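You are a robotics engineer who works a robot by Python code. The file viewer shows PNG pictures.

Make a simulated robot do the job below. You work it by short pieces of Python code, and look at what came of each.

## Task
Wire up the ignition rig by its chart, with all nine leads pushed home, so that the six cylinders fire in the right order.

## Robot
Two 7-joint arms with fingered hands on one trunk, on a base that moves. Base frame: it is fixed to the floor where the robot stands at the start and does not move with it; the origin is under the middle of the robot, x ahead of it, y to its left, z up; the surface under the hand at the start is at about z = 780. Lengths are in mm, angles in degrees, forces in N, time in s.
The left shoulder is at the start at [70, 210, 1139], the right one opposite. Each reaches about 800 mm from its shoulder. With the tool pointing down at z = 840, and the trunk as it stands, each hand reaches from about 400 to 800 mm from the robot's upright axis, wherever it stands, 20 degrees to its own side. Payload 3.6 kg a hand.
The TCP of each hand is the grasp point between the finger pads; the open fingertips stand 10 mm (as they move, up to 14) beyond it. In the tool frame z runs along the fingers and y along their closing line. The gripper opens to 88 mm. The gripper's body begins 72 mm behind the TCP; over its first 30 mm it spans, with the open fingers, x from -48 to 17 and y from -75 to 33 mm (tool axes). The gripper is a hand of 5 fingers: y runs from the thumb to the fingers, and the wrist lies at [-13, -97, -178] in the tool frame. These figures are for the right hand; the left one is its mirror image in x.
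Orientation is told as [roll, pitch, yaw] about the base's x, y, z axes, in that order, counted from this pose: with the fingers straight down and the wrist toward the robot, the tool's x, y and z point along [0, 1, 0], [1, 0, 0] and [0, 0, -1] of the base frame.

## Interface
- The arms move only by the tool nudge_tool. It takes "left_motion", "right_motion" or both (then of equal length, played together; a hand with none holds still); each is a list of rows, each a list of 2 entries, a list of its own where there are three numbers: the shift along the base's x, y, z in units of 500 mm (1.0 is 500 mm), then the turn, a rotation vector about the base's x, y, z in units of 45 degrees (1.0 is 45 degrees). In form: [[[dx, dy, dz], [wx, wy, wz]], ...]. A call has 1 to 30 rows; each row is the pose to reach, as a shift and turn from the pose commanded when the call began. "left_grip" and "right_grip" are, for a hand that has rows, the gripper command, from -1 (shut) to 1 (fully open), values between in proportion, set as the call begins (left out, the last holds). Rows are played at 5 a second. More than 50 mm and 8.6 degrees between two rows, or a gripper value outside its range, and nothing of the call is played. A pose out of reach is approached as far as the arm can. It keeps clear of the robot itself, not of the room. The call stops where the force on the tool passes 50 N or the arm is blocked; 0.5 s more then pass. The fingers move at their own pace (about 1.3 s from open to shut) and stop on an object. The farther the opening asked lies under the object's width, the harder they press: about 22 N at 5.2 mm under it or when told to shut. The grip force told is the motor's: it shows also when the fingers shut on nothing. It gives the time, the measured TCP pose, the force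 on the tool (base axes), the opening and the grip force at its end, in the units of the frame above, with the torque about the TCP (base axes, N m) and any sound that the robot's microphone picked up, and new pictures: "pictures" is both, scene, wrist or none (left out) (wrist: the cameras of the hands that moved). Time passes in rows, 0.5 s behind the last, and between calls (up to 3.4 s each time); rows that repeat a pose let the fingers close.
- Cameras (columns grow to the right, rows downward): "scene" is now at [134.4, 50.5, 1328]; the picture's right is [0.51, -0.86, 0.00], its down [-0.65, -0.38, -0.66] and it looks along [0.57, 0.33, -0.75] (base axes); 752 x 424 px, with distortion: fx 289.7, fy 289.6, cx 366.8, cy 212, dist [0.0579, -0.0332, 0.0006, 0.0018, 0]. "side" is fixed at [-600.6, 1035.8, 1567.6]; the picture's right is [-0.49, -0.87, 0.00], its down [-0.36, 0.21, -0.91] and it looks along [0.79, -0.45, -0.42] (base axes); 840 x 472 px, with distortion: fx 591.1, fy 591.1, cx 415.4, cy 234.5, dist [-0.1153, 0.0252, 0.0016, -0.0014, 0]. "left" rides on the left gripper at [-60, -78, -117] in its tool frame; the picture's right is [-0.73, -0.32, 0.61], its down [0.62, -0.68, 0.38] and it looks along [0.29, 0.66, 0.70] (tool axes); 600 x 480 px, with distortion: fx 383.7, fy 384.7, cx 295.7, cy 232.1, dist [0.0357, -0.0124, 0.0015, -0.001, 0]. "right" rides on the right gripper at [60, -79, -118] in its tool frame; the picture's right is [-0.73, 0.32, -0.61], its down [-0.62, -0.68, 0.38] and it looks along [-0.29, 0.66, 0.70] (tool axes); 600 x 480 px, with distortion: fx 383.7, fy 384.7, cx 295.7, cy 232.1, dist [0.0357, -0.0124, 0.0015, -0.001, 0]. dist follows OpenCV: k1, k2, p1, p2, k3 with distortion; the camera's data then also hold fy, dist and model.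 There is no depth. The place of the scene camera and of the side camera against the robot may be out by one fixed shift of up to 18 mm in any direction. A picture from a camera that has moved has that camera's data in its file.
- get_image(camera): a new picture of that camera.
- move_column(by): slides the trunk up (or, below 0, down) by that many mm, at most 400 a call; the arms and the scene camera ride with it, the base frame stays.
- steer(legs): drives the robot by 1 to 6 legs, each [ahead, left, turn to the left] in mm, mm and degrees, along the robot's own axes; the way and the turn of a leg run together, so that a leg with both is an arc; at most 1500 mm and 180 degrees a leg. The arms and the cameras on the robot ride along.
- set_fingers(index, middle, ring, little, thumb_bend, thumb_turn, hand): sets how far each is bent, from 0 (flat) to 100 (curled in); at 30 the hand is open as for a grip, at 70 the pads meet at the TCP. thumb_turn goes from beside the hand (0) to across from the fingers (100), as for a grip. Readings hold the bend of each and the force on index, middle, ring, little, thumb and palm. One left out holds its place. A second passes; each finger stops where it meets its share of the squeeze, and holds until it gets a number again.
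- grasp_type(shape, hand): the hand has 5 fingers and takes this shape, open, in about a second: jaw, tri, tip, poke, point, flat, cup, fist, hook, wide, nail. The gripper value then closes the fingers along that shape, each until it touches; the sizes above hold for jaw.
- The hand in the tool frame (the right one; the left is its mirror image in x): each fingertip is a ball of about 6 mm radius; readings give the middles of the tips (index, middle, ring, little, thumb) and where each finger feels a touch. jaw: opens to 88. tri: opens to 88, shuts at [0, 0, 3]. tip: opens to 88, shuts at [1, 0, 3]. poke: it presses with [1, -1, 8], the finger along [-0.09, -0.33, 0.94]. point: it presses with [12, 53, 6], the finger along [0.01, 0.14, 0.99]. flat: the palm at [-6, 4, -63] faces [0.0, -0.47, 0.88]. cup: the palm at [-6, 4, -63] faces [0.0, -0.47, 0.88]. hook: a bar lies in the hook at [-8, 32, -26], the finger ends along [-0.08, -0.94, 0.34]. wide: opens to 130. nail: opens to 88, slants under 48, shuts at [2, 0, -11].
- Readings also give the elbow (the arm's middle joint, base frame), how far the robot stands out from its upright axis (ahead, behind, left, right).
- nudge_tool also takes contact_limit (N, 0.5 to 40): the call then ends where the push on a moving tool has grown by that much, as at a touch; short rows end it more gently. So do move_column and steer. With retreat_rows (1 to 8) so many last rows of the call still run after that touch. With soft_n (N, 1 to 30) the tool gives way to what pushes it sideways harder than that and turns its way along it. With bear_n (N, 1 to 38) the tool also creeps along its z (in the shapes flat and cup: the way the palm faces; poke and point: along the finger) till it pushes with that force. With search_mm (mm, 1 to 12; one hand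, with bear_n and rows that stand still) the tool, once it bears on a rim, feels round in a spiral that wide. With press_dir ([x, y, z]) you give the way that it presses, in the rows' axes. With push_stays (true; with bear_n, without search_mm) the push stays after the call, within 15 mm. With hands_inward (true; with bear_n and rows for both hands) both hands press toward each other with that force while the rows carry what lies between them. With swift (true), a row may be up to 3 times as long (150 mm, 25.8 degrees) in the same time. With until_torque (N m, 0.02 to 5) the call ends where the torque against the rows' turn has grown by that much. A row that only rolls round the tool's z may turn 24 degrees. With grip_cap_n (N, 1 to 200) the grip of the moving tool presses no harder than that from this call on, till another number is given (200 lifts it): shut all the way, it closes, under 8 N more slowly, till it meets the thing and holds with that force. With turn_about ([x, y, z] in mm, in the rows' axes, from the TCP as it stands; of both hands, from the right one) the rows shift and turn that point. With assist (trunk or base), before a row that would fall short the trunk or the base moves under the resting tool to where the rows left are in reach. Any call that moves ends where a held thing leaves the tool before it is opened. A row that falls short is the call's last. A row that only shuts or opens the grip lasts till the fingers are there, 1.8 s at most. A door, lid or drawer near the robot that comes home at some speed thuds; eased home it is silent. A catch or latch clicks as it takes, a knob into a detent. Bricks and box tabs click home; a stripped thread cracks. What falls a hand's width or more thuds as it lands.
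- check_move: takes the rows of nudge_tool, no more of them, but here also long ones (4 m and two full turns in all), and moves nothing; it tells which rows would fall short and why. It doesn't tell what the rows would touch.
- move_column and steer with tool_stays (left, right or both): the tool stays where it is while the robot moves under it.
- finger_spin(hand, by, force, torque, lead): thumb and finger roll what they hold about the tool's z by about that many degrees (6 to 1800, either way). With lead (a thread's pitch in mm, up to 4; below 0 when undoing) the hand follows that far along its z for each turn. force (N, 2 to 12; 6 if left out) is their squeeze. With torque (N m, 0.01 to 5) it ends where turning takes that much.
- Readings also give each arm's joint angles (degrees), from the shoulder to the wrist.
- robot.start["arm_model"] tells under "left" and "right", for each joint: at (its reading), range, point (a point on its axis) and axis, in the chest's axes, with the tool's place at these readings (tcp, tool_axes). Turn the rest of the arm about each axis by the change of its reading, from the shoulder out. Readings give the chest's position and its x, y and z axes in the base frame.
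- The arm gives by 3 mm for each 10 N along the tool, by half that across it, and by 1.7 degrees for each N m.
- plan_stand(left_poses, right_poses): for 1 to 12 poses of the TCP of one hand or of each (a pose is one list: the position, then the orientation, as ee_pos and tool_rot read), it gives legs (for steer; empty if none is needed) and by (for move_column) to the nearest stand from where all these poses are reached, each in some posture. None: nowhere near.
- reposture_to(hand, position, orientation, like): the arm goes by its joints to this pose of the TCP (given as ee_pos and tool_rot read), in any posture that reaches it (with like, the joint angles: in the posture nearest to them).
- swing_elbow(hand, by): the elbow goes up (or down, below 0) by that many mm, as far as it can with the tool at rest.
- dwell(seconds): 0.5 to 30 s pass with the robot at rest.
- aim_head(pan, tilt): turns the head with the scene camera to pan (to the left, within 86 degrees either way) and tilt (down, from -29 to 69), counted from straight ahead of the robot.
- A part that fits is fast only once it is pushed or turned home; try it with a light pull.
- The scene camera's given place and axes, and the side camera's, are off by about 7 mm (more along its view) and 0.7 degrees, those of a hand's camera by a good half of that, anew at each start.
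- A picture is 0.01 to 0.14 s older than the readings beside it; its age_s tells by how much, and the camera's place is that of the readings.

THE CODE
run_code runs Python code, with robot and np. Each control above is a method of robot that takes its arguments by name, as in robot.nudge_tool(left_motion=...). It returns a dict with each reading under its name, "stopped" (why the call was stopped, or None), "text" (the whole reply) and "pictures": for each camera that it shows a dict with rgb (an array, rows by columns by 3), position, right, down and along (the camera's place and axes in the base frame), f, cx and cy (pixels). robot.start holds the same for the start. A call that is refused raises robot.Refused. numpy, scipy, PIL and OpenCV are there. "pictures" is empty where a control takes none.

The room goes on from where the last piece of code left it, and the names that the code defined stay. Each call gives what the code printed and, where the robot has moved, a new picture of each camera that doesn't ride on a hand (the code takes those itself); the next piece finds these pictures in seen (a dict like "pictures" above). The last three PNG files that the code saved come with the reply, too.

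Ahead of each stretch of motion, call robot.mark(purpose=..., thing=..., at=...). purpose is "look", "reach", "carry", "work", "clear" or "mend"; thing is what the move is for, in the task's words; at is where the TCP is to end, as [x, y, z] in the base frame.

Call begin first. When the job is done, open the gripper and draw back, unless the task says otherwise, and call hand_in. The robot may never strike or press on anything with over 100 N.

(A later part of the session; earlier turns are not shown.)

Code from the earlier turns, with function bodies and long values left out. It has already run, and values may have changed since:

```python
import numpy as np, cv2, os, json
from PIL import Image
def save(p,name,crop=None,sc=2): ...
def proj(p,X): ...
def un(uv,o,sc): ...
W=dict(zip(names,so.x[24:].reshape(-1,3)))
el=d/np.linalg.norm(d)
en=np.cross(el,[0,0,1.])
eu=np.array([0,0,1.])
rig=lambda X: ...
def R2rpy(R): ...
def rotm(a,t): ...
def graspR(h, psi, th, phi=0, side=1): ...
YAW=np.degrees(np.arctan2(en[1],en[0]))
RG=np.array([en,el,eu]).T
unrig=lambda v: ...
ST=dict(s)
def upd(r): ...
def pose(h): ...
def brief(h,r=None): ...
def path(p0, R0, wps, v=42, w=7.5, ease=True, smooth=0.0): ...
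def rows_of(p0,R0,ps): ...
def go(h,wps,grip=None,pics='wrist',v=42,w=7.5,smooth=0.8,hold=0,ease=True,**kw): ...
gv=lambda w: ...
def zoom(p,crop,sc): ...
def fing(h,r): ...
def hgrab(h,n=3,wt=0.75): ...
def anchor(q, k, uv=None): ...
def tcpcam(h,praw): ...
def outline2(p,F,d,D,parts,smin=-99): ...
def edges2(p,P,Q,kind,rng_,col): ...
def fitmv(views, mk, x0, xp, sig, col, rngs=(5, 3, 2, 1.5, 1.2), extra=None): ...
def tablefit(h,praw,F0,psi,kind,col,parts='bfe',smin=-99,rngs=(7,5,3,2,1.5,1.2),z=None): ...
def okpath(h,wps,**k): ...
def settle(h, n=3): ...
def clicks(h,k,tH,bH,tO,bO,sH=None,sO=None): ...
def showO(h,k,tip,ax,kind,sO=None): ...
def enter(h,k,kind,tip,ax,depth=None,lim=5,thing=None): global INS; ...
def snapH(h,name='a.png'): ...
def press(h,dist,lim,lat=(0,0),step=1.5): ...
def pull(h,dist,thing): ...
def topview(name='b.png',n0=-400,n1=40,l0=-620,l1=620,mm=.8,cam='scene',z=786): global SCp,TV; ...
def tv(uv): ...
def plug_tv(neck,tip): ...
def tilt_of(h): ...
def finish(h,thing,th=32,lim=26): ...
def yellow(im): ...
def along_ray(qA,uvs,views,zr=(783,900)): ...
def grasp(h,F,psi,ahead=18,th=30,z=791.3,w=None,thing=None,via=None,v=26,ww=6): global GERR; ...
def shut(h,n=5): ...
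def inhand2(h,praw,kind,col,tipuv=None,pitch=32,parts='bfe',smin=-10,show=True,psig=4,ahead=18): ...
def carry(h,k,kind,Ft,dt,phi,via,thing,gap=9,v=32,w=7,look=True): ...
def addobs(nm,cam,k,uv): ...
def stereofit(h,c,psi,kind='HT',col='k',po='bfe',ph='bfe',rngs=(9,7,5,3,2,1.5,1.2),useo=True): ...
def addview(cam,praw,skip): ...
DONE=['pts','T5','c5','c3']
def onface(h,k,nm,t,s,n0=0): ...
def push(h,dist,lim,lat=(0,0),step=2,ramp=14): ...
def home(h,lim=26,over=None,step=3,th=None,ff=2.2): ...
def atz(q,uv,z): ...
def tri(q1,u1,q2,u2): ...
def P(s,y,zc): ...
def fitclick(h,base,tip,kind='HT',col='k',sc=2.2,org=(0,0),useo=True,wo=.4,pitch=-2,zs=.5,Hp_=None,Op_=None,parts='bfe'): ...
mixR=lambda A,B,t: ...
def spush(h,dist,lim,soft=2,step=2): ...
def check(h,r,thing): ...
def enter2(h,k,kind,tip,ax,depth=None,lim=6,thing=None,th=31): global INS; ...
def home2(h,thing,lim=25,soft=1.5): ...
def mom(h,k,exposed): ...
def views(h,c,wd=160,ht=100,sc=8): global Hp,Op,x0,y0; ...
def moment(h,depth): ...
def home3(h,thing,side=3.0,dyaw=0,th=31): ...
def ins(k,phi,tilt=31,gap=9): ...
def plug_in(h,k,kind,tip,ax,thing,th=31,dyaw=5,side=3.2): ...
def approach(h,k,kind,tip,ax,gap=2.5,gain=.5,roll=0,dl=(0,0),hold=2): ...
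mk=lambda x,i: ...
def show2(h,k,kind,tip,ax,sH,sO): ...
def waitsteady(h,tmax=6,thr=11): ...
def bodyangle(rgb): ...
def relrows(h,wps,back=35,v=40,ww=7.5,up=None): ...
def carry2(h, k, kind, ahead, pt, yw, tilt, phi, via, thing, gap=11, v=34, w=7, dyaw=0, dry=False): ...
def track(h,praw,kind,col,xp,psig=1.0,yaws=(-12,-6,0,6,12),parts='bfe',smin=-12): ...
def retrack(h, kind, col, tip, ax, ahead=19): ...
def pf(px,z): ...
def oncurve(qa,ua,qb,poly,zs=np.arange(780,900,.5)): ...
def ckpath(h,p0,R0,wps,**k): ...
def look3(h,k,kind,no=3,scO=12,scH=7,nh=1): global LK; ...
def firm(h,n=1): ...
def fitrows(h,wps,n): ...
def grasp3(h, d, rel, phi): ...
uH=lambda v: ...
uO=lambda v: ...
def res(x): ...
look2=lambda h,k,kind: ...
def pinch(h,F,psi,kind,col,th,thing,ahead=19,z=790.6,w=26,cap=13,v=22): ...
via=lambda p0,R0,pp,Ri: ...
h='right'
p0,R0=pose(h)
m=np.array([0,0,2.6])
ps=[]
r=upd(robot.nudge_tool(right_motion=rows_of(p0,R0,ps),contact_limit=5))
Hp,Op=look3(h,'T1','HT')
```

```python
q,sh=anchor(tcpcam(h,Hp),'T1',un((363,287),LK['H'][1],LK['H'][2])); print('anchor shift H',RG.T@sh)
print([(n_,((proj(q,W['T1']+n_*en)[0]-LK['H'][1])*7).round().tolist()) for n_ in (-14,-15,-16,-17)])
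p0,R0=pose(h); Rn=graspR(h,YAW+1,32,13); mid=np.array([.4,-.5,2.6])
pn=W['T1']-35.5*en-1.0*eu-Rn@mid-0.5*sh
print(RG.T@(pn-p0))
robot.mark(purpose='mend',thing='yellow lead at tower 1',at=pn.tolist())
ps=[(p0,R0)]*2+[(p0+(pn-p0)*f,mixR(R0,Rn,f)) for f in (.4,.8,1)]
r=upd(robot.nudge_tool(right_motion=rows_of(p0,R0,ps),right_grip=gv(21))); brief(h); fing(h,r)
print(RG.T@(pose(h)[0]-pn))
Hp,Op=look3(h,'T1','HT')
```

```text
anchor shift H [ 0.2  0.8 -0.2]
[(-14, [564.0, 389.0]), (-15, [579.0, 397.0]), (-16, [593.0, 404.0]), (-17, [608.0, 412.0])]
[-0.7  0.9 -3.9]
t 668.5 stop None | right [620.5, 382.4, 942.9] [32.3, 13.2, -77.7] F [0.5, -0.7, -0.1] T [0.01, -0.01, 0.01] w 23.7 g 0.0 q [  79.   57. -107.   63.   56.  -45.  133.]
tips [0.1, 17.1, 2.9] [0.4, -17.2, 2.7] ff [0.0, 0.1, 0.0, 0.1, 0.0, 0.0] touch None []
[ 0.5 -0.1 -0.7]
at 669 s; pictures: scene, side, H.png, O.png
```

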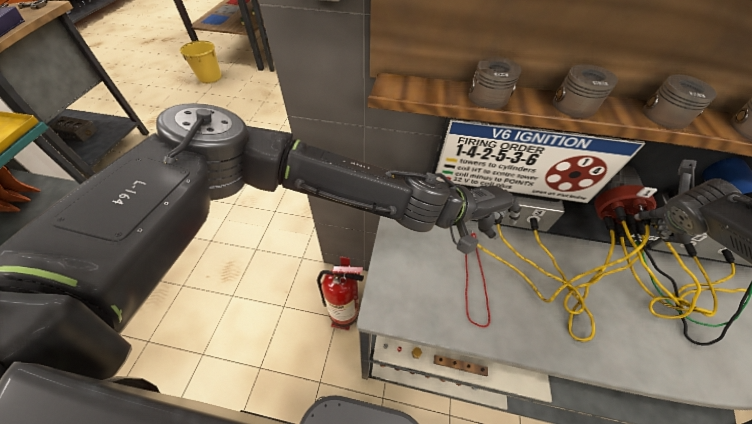

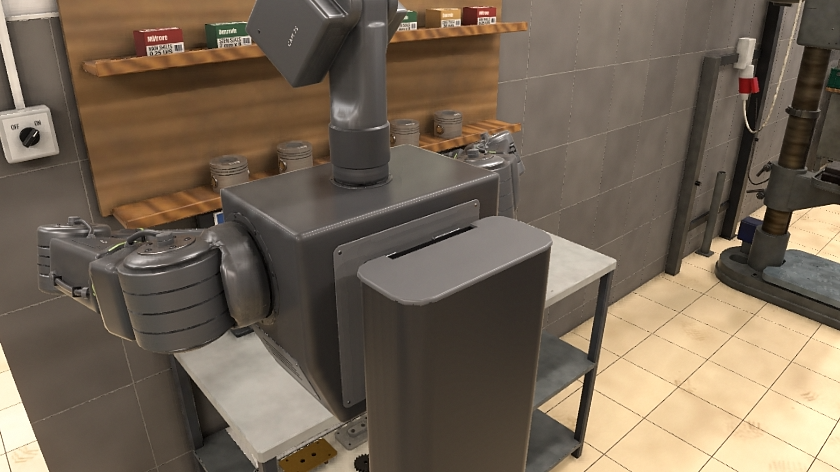

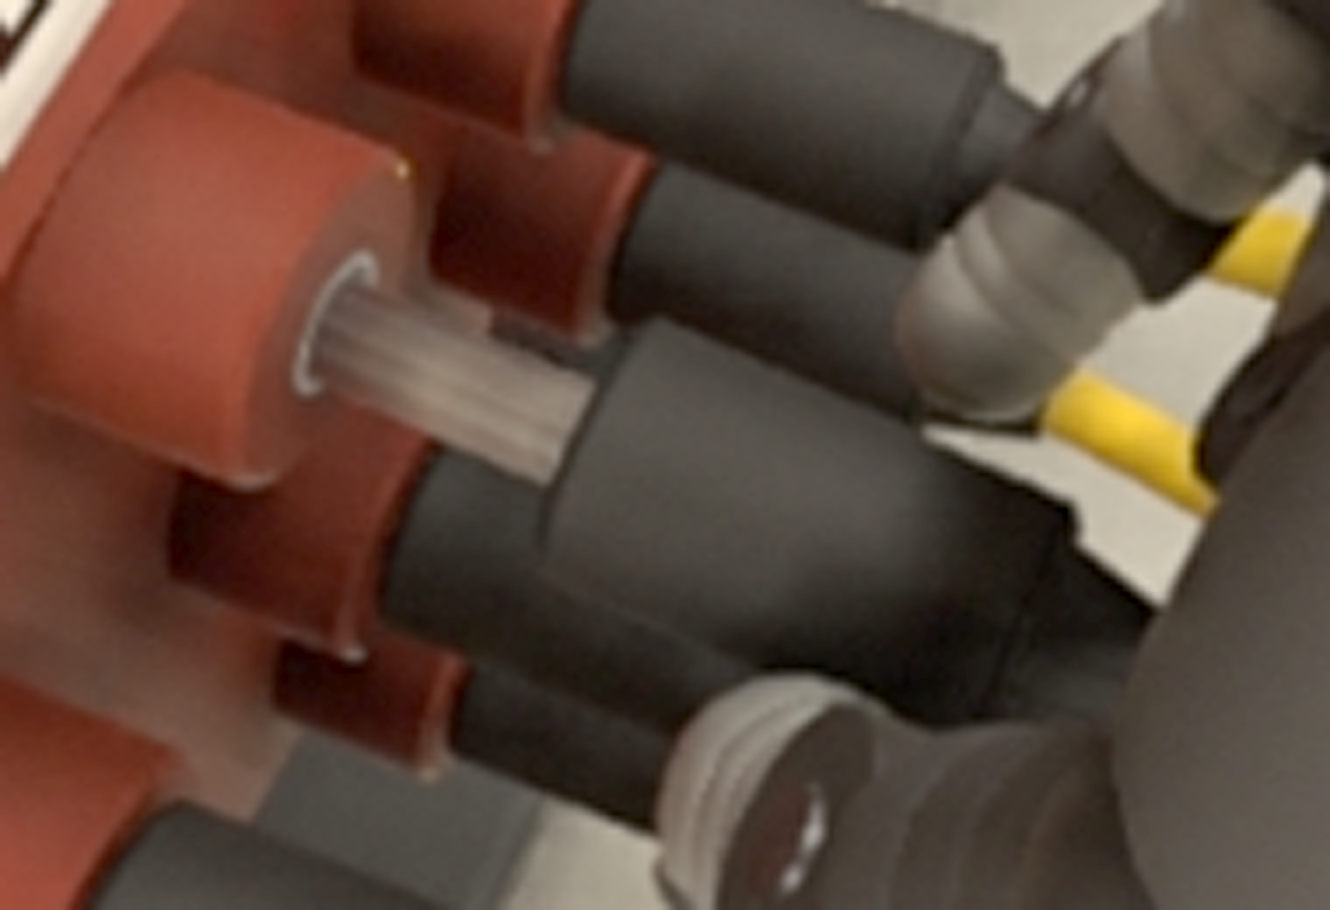

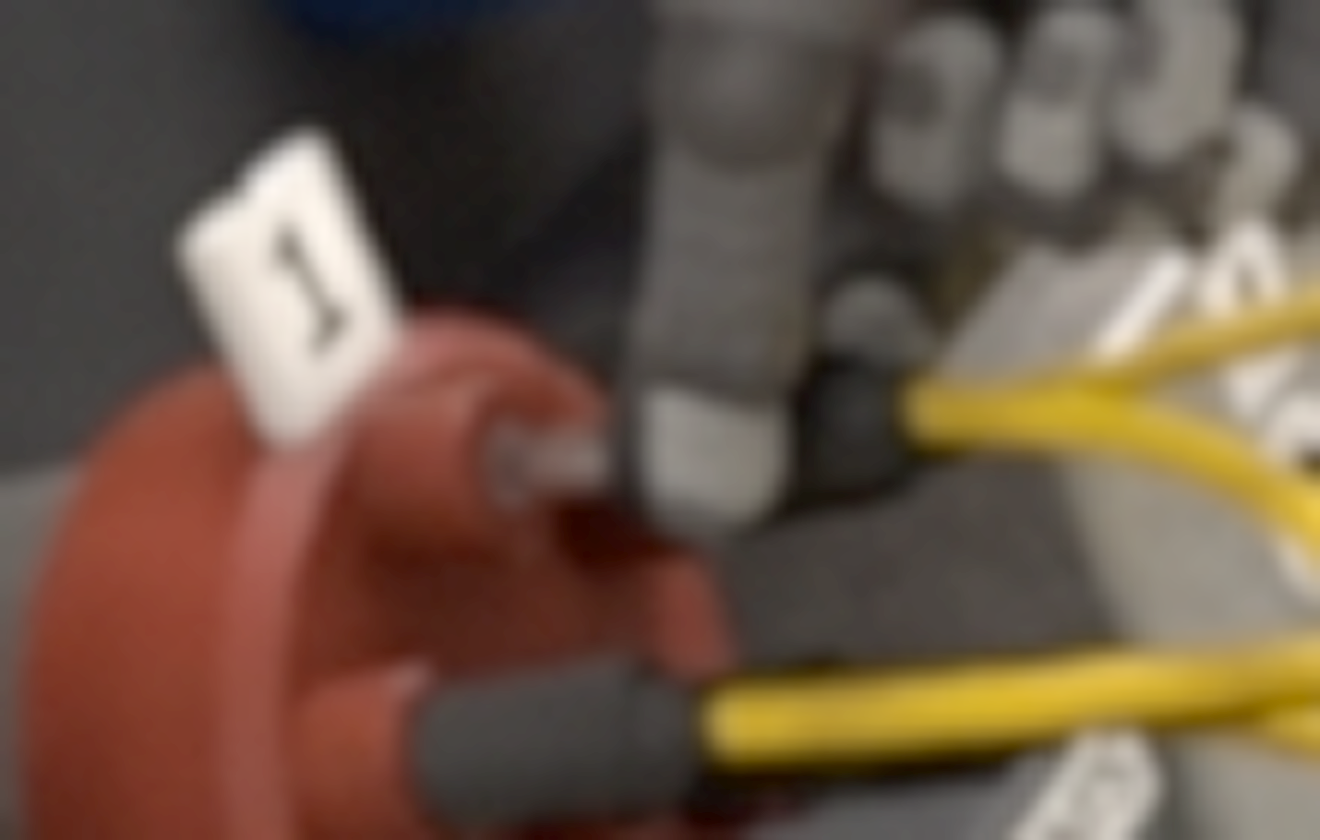

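```python
robot.mark(purpose='work',thing='yellow lead at tower 1',at=(pose(h)[0]+16*en).tolist())
r=firm(h,4)
p0,R0=pose(h); INS=dict(p0=p0,R0=R0,home=p0+15.5*en+1.0*eu,k='T1',kind='HT')
print('F',RG.T@ST[h+'_wrist_force']); moment(h,14.5); snapH(h)
```

```text
t 670.5 stop None | right [620.5, 382.5, 943.2] [32.3, 13.4, -77.9] F [0.0, 0.8, -0.1] T [0.01, -0.01, -0.03] w 9.9 g 22.2 q [  79.   57. -107.   63.   56.  -45.  133.]
tips [1.7, 7.6, 3.0] [0.7, -13.0, 2.5] ff [19.5, 0.1, 0.1, 0.1, 19.2, 0.0] touch [[1.1, 5.8, 2.1], None, None, None, [-0.3, -9.8, 2.5]] []
F [ 0.2  0.8 -0.1]
  F rig [ 0.2  0.8 -0.1] M [0.006, -0.016, -0.063] lever 42 dF [ 0.  -1.5  0.4]
at 670 s; pictures: scene, side, a.png
```

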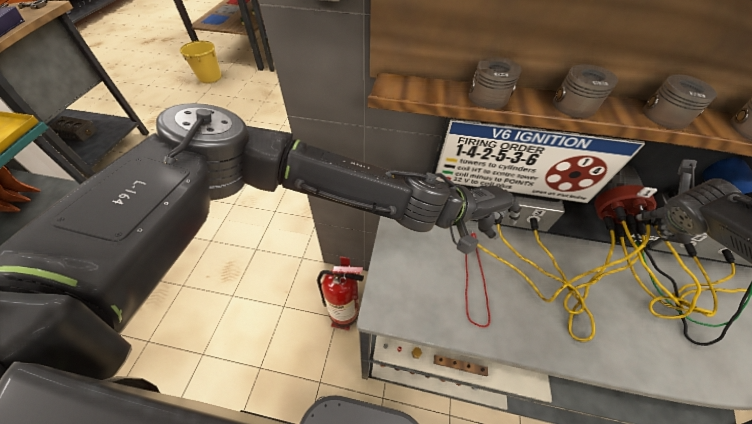

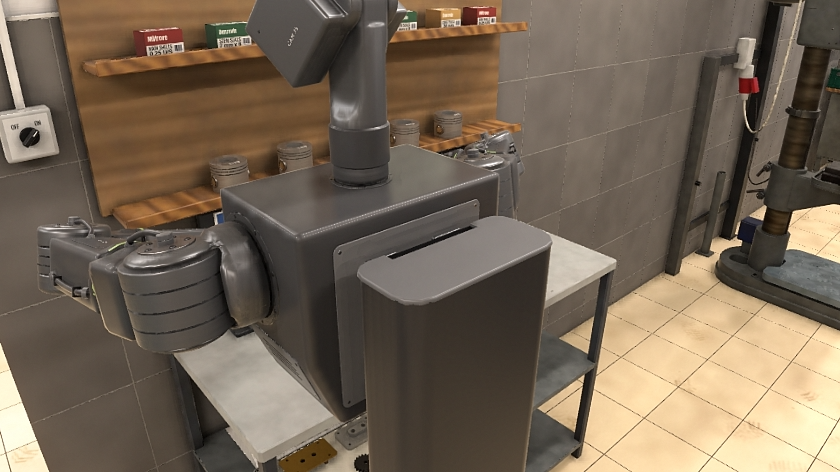

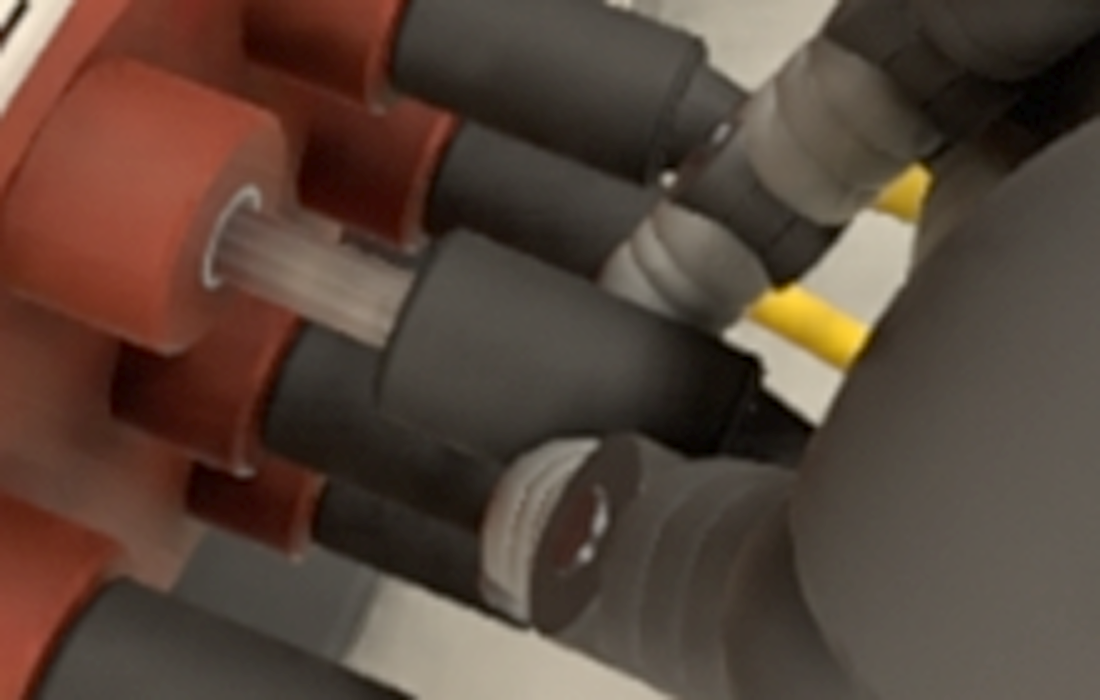

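```python
r=home3(h,'yellow lead at tower 1',dyaw=3,side=2.8,th=32)
```

```text
F rig [ 0.2  0.8 -0.1] M [0.006, -0.016, -0.063] lever 42 dF [ 0.  -1.5  0.4]
t 672.1 stop None | right [629.2, 384.5, 943.0] [31.3, 13.3, -81.1] F [-9.9, -3.2, -0.2] T [0.02, 0.05, -0.04] w 9.8 g 22.3 q [  78.   54. -106.   58.   58.  -48.  133.]
tips [1.7, 7.6, 3.0] [-1.3, -11.4, 1.5] ff [21.6, 0.1, 0.1, 0.0, 19.6, 0.1] touch [[0.7, 5.5, 3.3], None, None, None, [-1.6, -8.7, 1.9]] []
to home 6.6
  F rig [-10.3  -1.2  -0.2] M [0.032, 0.016, -0.002] lever 37 dF [ 0.  -0.1 -0.4]
t 674.4 stop None | right [642.9, 385.6, 945.8] [31.1, 13.2, -81.3] F [-18.1, -3.2, -0.2] T [0.04, 0.07, -0.11] w 9.1 g 22.1 q [  78.   50. -105.   51.   62.  -47.  128.]
tips [1.7, 7.6, 3.0] [-3.8, -11.2, 1.3] ff [19.9, 0.0, 0.0, 0.1, 20.6, 0.0] touch [[1.0, 5.8, 2.9], None, None, None, [-4.2, -8.9, 1.4]] [('heard', 'snap')]
to home [-7.1  1.4 -1.6] F rig [-18.4   0.5  -0.2] HEARD snap
  F rig [-18.4   0.5  -0.2] M [0.051, -0.036, -0.163] lever 28 dF [ 0.  -5.9  1.3]
t 676.0 stop None | right [637.1, 387.2, 943.6] [31.7, 13.4, -80.9] F [6.2, -4.5, -0.8] T [-0.04, 0.0, -0.04] w 9.0 g 21.7 q [  78.   53. -105.   56.   58.  -48.  132.]
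tips [0.9, 9.1, 2.9] [-1.8, -11.1, 1.5] ff [23.1, 0.0, 0.0, 0.0, 18.4, 0.0] touch [[1.0, 7.2, 2.7], None, None, None, [-0.6, -8.3, 2.1]] []
moved [-5.4  2.7 -2.2] F rig [ 5.2 -5.7 -0.8]
at 676 s; pictures: scene, side, a.png
```

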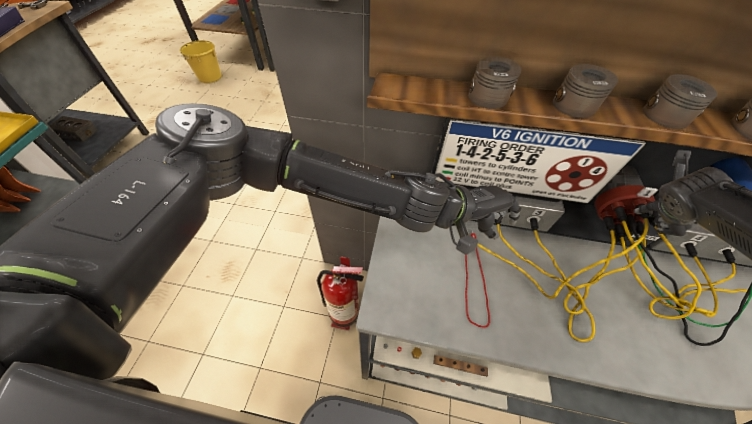

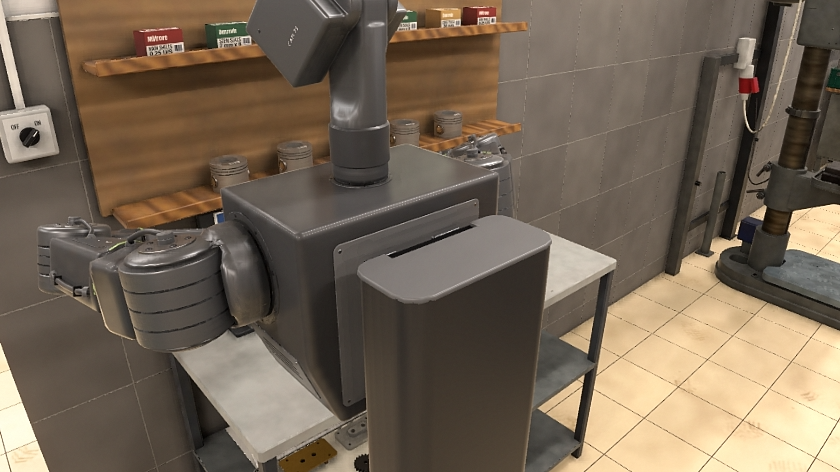

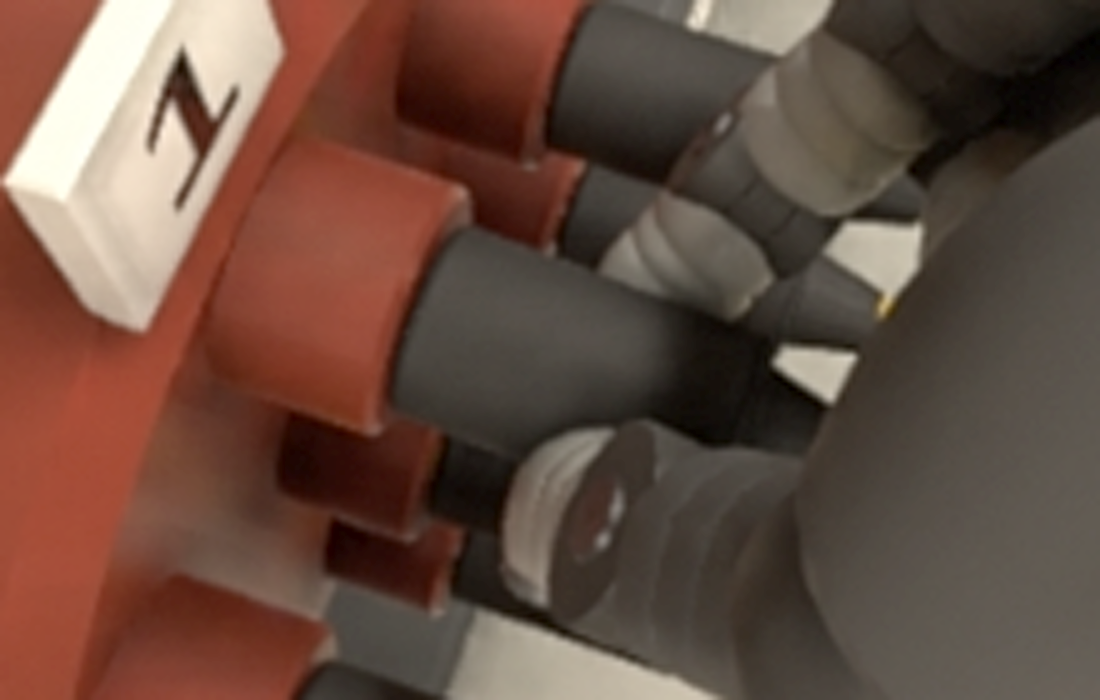

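```python
DONE.append('T1')
topview('b.png',-370,20,0,480,.4)
Op=hgrab('left',3); save(Op['rgb'],'a.png',sc=2.2)
```

```text
at 676 s; pictures: b.png, a.png
```

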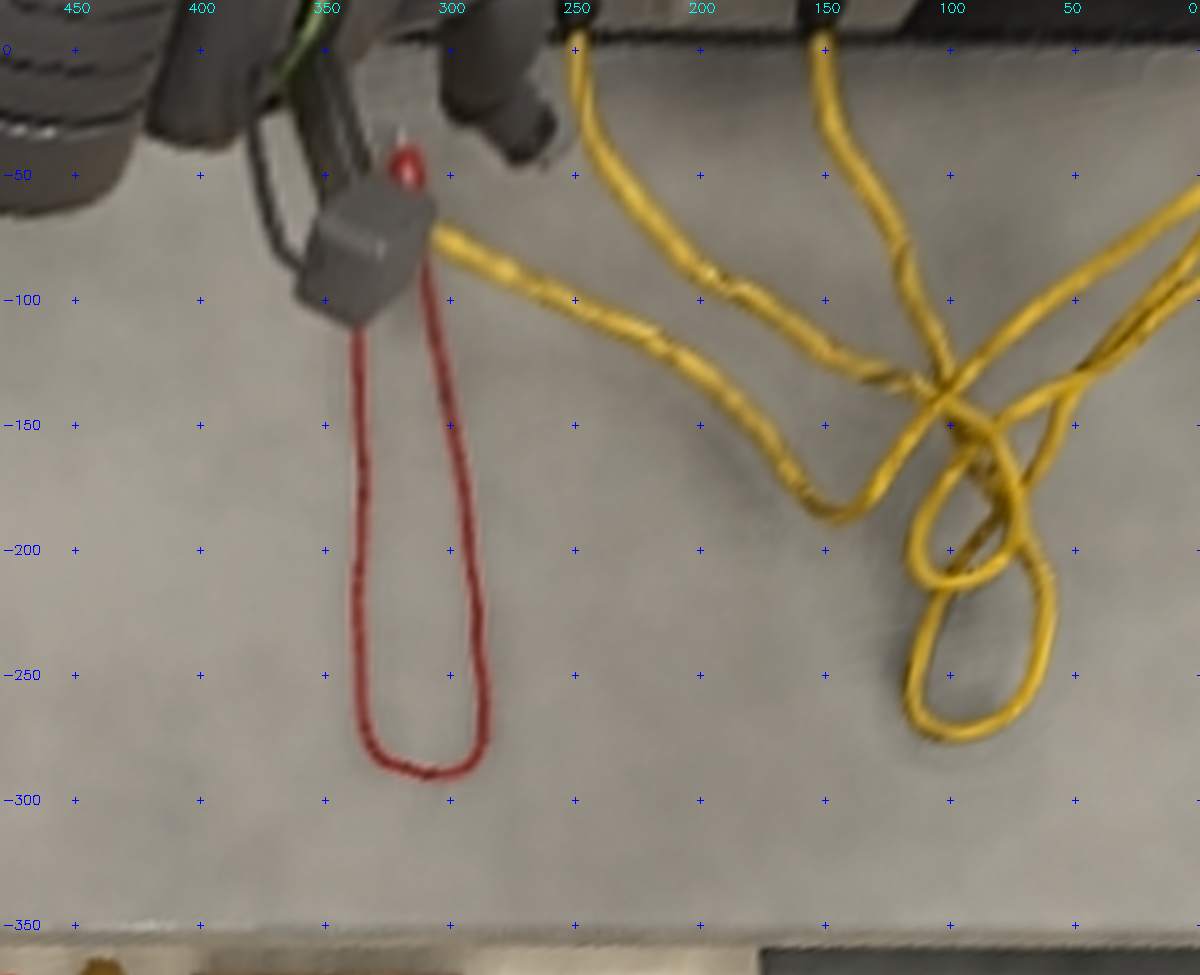

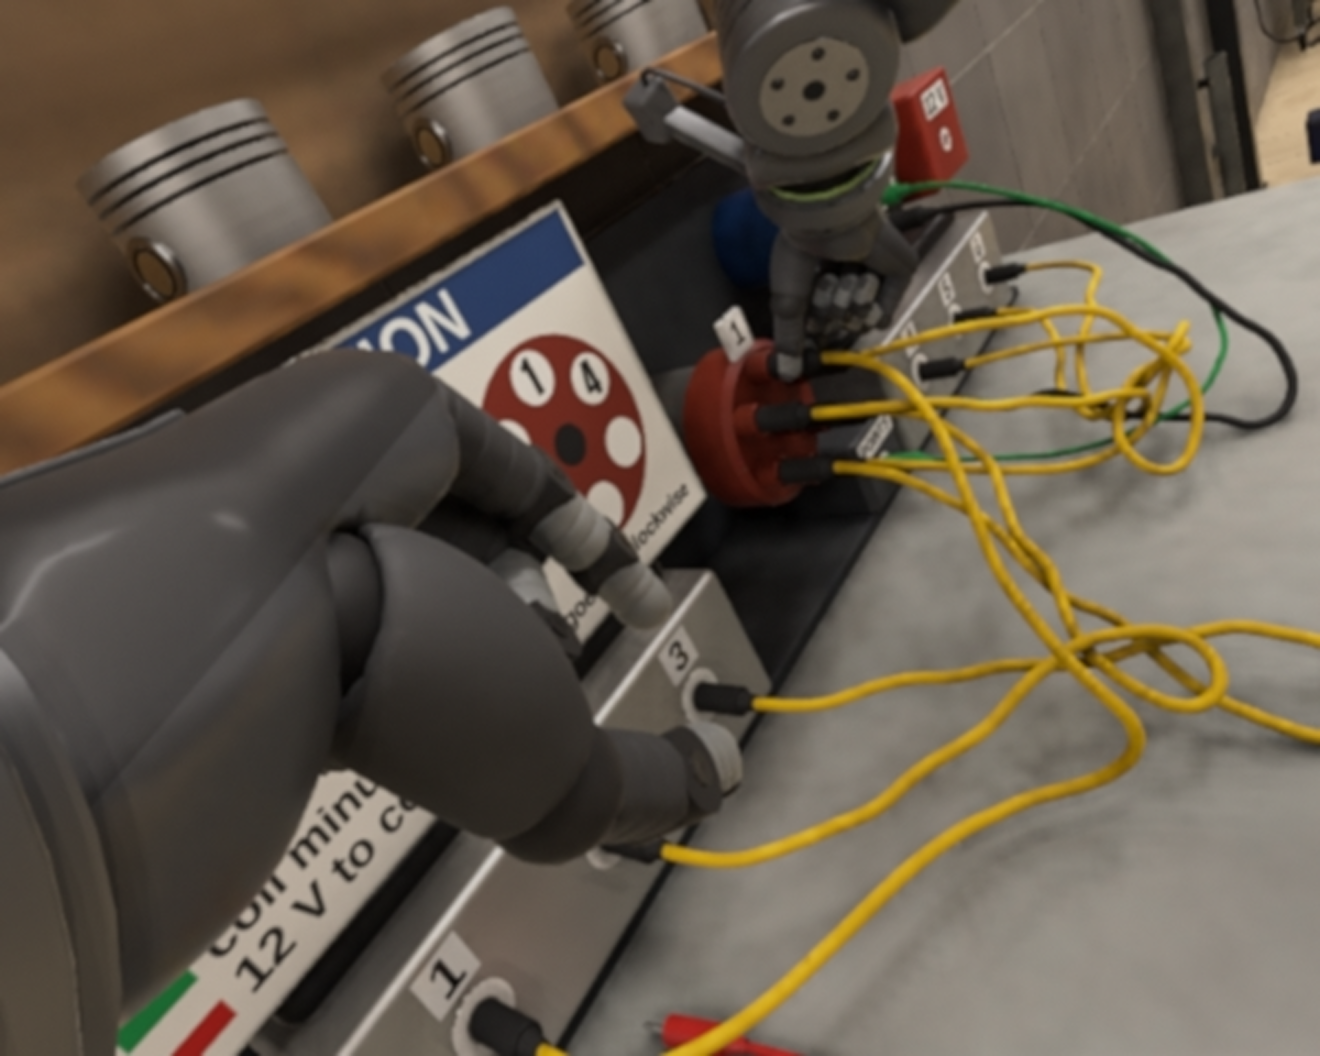

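```python
p0,R0=pose(h); pl,Rl=pose('left')
Rd=graspR(h,YAW+75,20,-15); print('drag rpy',R2rpy(Rd),'thumb',RG.T@(Rd@[0,-5,3]),'index',RG.T@(Rd@[.5,4.5,3]))
ph=unrig([-200,288,845])
d=-R0[:,2]*30
wps=[(p0+d,R0),(unrig([-140,60,1000]),mixR(R0,Rd,.3)),(unrig([-200,230,930]),mixR(R0,Rd,.8)),(ph,Rd)]
ps=[(p0,R0)]*2+[(p0+d*.2,R0)]+path(p0+d*.2,R0,wps,v=40,w=7.5,smooth=.7)
rowsR=rows_of(p0,R0,ps); n=len(rowsR)
shL=190*el-10*en
rl=fitrows('left',[(pl+shL,Rl)],10); rowsL=[[[0,0,0],[0,0,0]]]*2+rl+[rl[-1]]*(n-12)
print(n,robot.check_move(right_motion=rowsR,left_motion=rowsL)['text'][:300])
# with the drag and the pinch appended (long rows)
Rp=graspR(h,YAW+20,26,0)
ext=[(unrig([-190,293,789]),Rd),(unrig([-255,260,789]),Rd),(unrig([-318,225,789]),Rd),(unrig([-300,235,840]),Rd),(unrig([-210,272,850]),Rp),(unrig([-185,282,790]),Rp),(unrig([-230,240,880]),Rp),(unrig([-290,141,1000]),graspR(h,YAW+10,30,15))]
rr=rowsR+rows_of(p0,R0,ext); rl2=rowsL+[rowsL[-1]]*len(ext)
print(len(rr),robot.check_move(right_motion=rr,left_motion=rl2)['text'][:400])
```

```text
drag rpy [ 20.  -15.   -3.5] thumb [-3.7  2.1 -4. ] index [ 5.2  0.1 -1.4]
17 every row is in reach
left fingertips at the last pose, as now bent (base frame): [[370.0, 855.0, 1031.0], [352.0, 893.0, 1056.0], [358.0, 907.0, 1056.0], [362.0, 917.0, 1058.0], [342.0, 874.0, 1016.0]]
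right fingertips at the last pose, as now bent (base frame): [[409.0, 636.0, 846.0], [385.0, 612.
25 right hand would fall short: row 25 (row 25: the arm would meet the robot's body; short by 97.0 mm and 10.0 degrees; another posture of the arm reaches the last pose; with assist the robot looks for a place from which the rows are in reach)
left fingertips at the last pose, as now bent (base frame): [[370.0, 855.0, 1031.0], [352.0, 893.0, 1056.0], [358.0, 907.0, 1056.0], [362.0, 917.0, 1058.0], [3
at 676 s; pictures: scene, side
```

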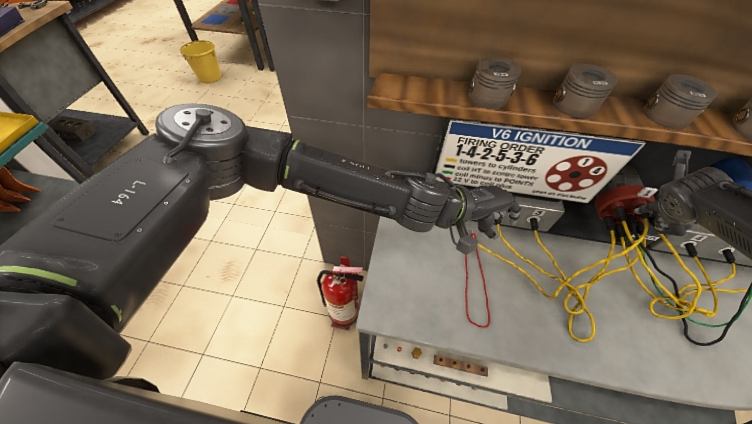

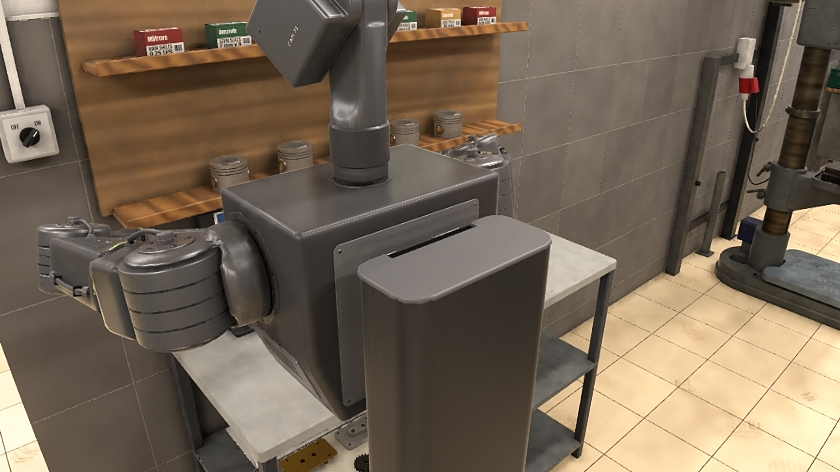

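```python
robot.mark(purpose='reach',thing='red lead, to slide a plug out from under lead 1',at=ph.tolist())
r=upd(robot.nudge_tool(right_motion=rowsR,left_motion=rowsL,right_grip=gv(23))); brief(h); brief('left')
Hp=settle(h); save(Hp['rgb'],'a.png',sc=2.2)
Op=hgrab('left',3); save(Op['rgb'],'b.png',sc=2.2)
```

```text
t 682.3 stop None | right [400.7, 634.9, 844.8] [20.0, -15.0, -3.4] F [0.0, 0.6, 0.5] T [-0.02, 0.0, 0.0] w 22.3 g 0.0 q [  62.   59. -119.  110.  -24.  -52.  141.]
t 682.3 stop None | left [358.0, 864.9, 1026.0] [-20.0, -25.1, -33.0] F [-0.3, 0.0, 0.3] T [0.01, -0.03, 0.01] w 26.0 g 0.2 q [  84.   46. -110.  116.   12.  -11.   86.]
at 682 s; pictures: scene, side, a.png, b.png
```

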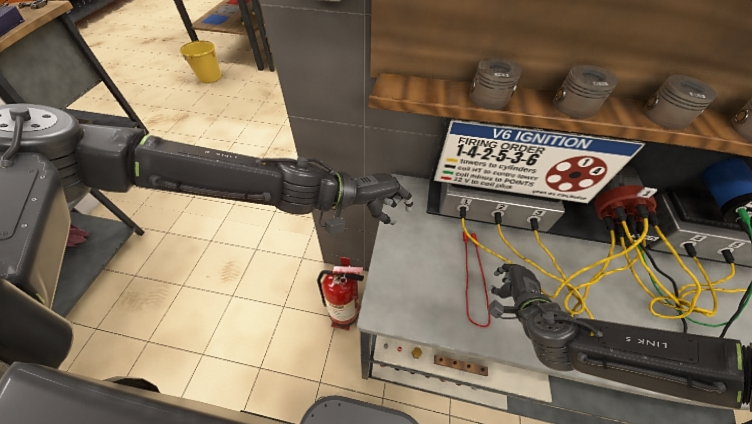

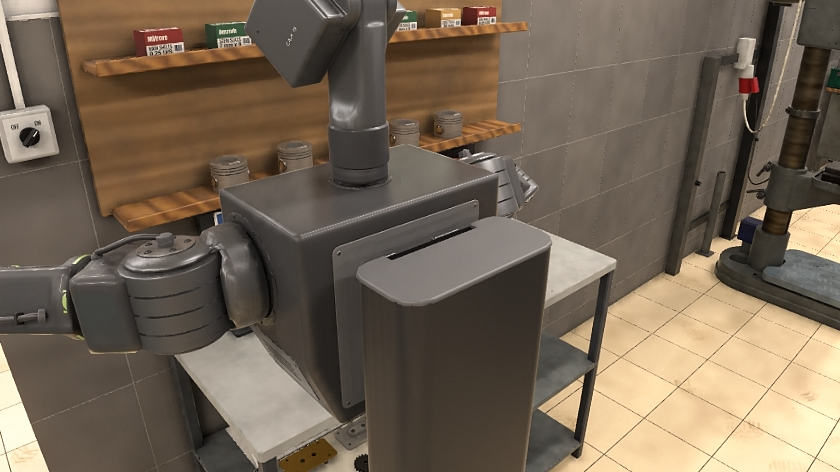

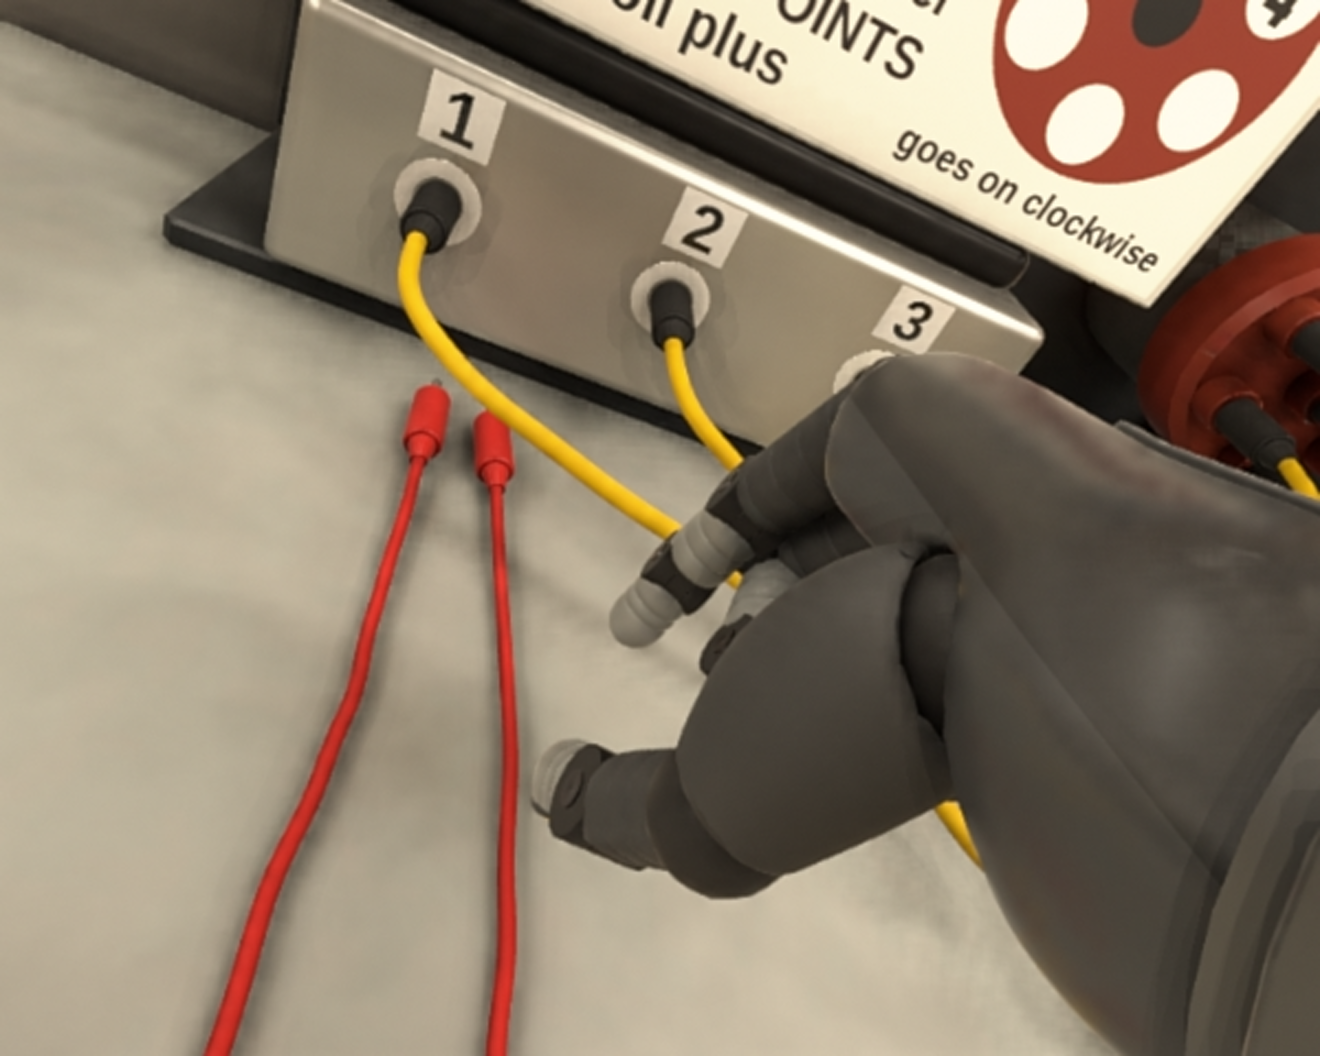

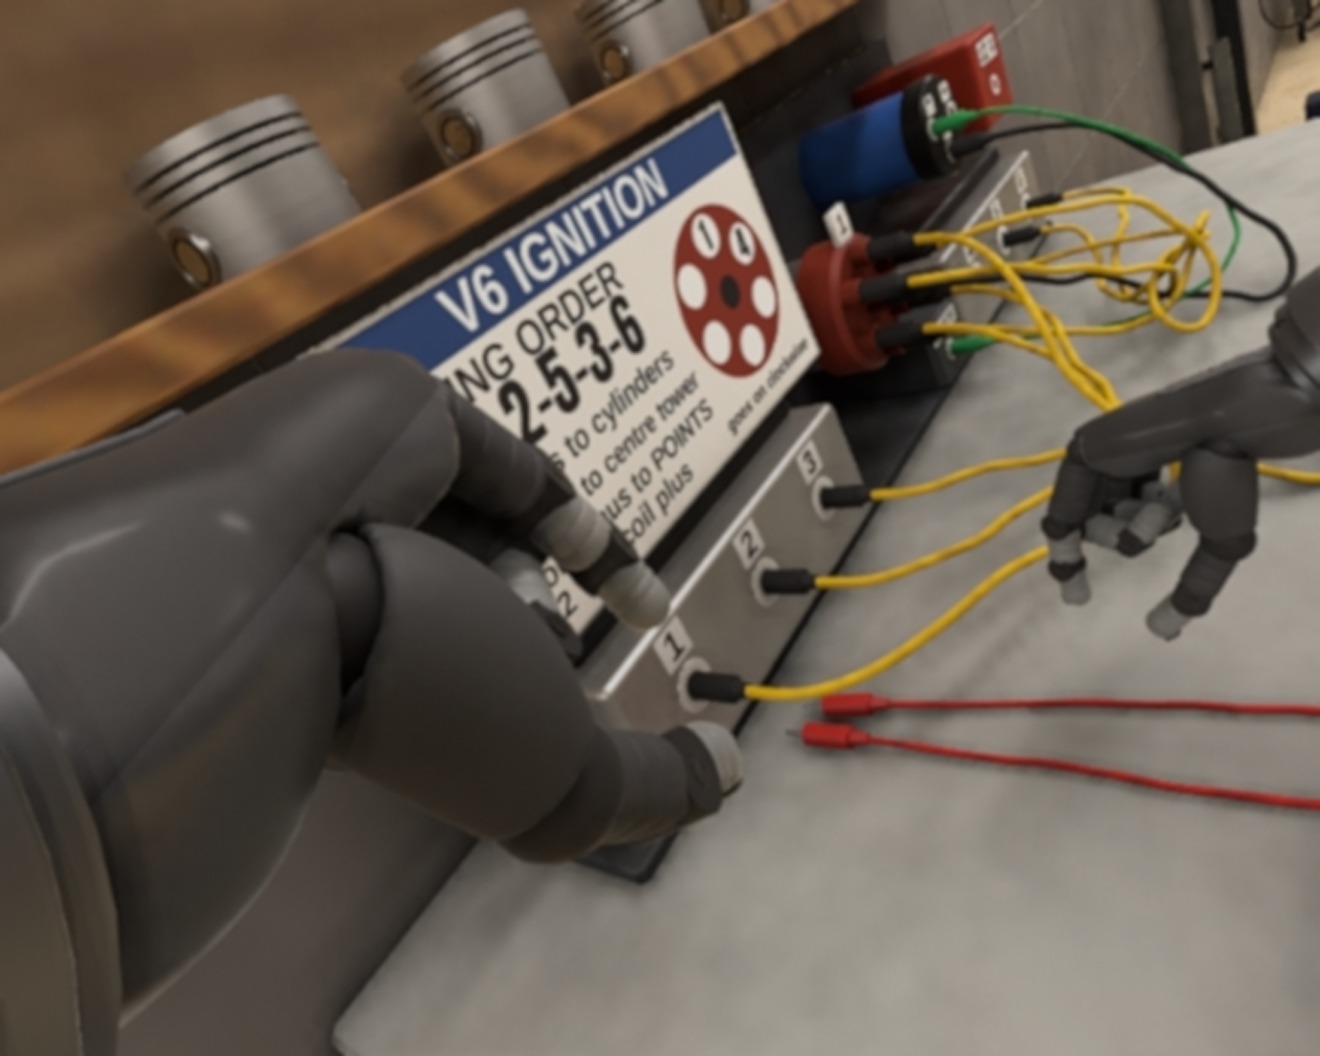

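```python
qH=tcpcam(h,Hp); qO=tcpcam('left',Op)
S=[(499,550),(503,630),(508,700),(511,770),(507,850),(506,950),(498,1040)]
for s in S: print(s,rig(atz(qH,un(s,(0,0),2.2),781.8)))
print('O view:',[rig(atz(qO,un(s,(0,0),2.2),781.8)).tolist() for s in [(960,706),(1100,704),(1200,708),(1300,711)]])
poly=[un(s,(0,0),2.2) for s in [(745,692),(800,694),(850,680),(900,655),(950,620),(1000,580),(1045,552)]]
for s in [(410,280),(440,345),(500,405),(580,470),(670,530)]: print('F',oncurve(qH,un(s,(0,0),2.2),qO,poly))
print('R2 plug',rig(atz(qH,un((493,445),(0,0),2.2),786)),'R1',rig(atz(qH,un((427,420),(0,0),2.2),786)))
print(ST['right_fingertips'])
```

```text
(499, 550) [-102.3  305.4  781.8]
(503, 630) [-134.5  299.7  781.8]
(508, 700) [-158.1  295.2  781.8]
(511, 770) [-178.4  291.7  781.8]
(507, 850) [-198.8  290.   781.8]
(506, 950) [-220.   287.3  781.8]
(498, 1040) [-236.3  286.7  781.8]
O view: [[-116.17379563912087, 304.47735559610487, 781.8], [-181.16858440884874, 293.51444505648607, 781.8], [-221.34959469529804, 290.02694617012884, 781.8], [-256.65391623114243, 286.36162788156275, 781.8]]
F (array([-159.5,  346.4,  885. ]), np.float64(0.0))
F (array([-123.4,  339.7,  854.5]), np.float64(0.1))
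F (array([-58.3, 318.3, 804.5]), np.float64(0.1))
F (array([-122.2,  297. ,  833.5]), np.float64(0.1))
F (array([-137.3,  272.4,  835.5]), np.float64(0.1))
R2 plug [-54.9 315.4 786. ] R1 [-53.7 339.1 786. ]
[[0.0, 17.1, 4.1], [-7.4, -2.5, -39.7], [-21.1, -6.4, -46.7], [-29.6, -7.3, -51.3], [-0.2, -18.3, 1.3]]
at 682 s; pictures: none, as the robot has not moved
```

```python
cp_=unrig([-190,291.3,793]); th_=np.array([0,-5.5,3.])
tg=cp_-Rd@th_
robot.mark(purpose='reach',thing='red lead, to slide a plug out from under lead 1',at=tg.tolist())
r=go(h,[(tg+[0,0,14],Rd),(tg,Rd)],grip=-1,v=13,hold=1,pics='none',grip_cap_n=12); fing(h,r)
p0,R0=pose(h); ft=np.array(ST['right_fingertips'])
print('thumb',rig(p0+R0@ft[4]),'index',rig(p0+R0@ft[0]))
Hp=settle(h); qH=tcpcam(h,Hp); c=proj(qH,cp_)[0]
Image.fromarray(zoom(Hp,(int(c[0])-90,int(c[1])-70,int(c[0])+90,int(c[1])+70),6)).save('a.png'); org=(int(c[0])-90,int(c[1])-70); print(org)
```

```text
t 684.2 stop None | right [416.6, 636.2, 797.4] [20.0, -15.0, -3.4] F [-0.2, -0.7, 0.8] T [-0.02, 0.0, -0.01] w 0.0 g 12.3 q [  57.   52. -118.   98.  -28.  -49.  147.]
tips [2.3, 2.8, 3.2] [-0.7, -4.7, 2.5] ff [0.0, 0.1, 0.0, 0.0, 0.0, 0.0] touch None []
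thumb [-189.5  289.2  793.7] index [-181.8  290.3  796. ]
(176, 254)
at 685 s; pictures: scene, side, a.png
```

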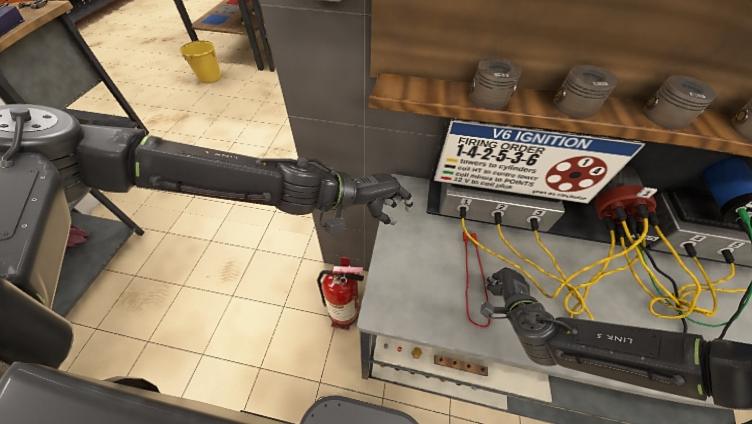

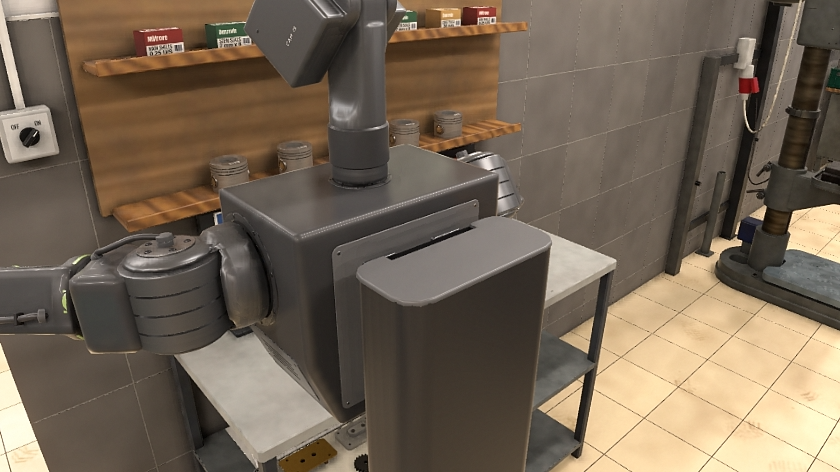

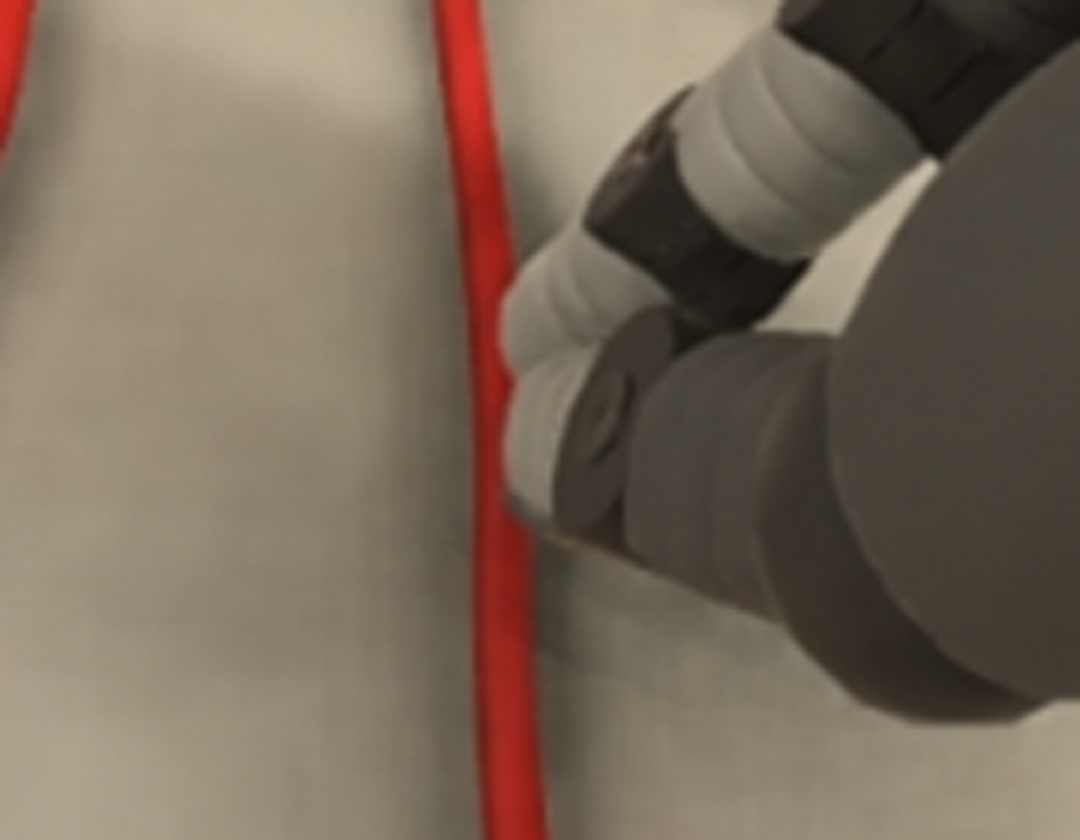

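```python
for s in [(480,200),(497,420),(505,620),(515,820)]: print(rig(atz(qH,un(s,org,6),781.8)))
for nm,i in (('thumb',4),('index',0)):
    t=p0+R0@ft[i]; print(nm,rig(t),((proj(qH,t)[0]-org)*6).round(),'r px',6*384/np.linalg.norm(t-qH['position'])*6)
print('ball from outline',rig(atz(qH,un((592,455),org,6),793.7)),rig(atz(qH,un((580,330),org,6),796)))
```

```text
[-160.4  294.   781.8]
[-181.   291.1  781.8]
[-196.9  289.4  781.8]
[-210.5  287.8  781.8]
thumb [-189.5  289.2  793.7] [577. 420.] r px 87.94741569246898
index [-181.8  290.3  796. ] [578. 305.] r px 86.28034468992536
ball from outline [-191.8  288.2  793.7] [-183.8  290.3  796. ]
at 685 s; pictures: none, as the robot has not moved
```

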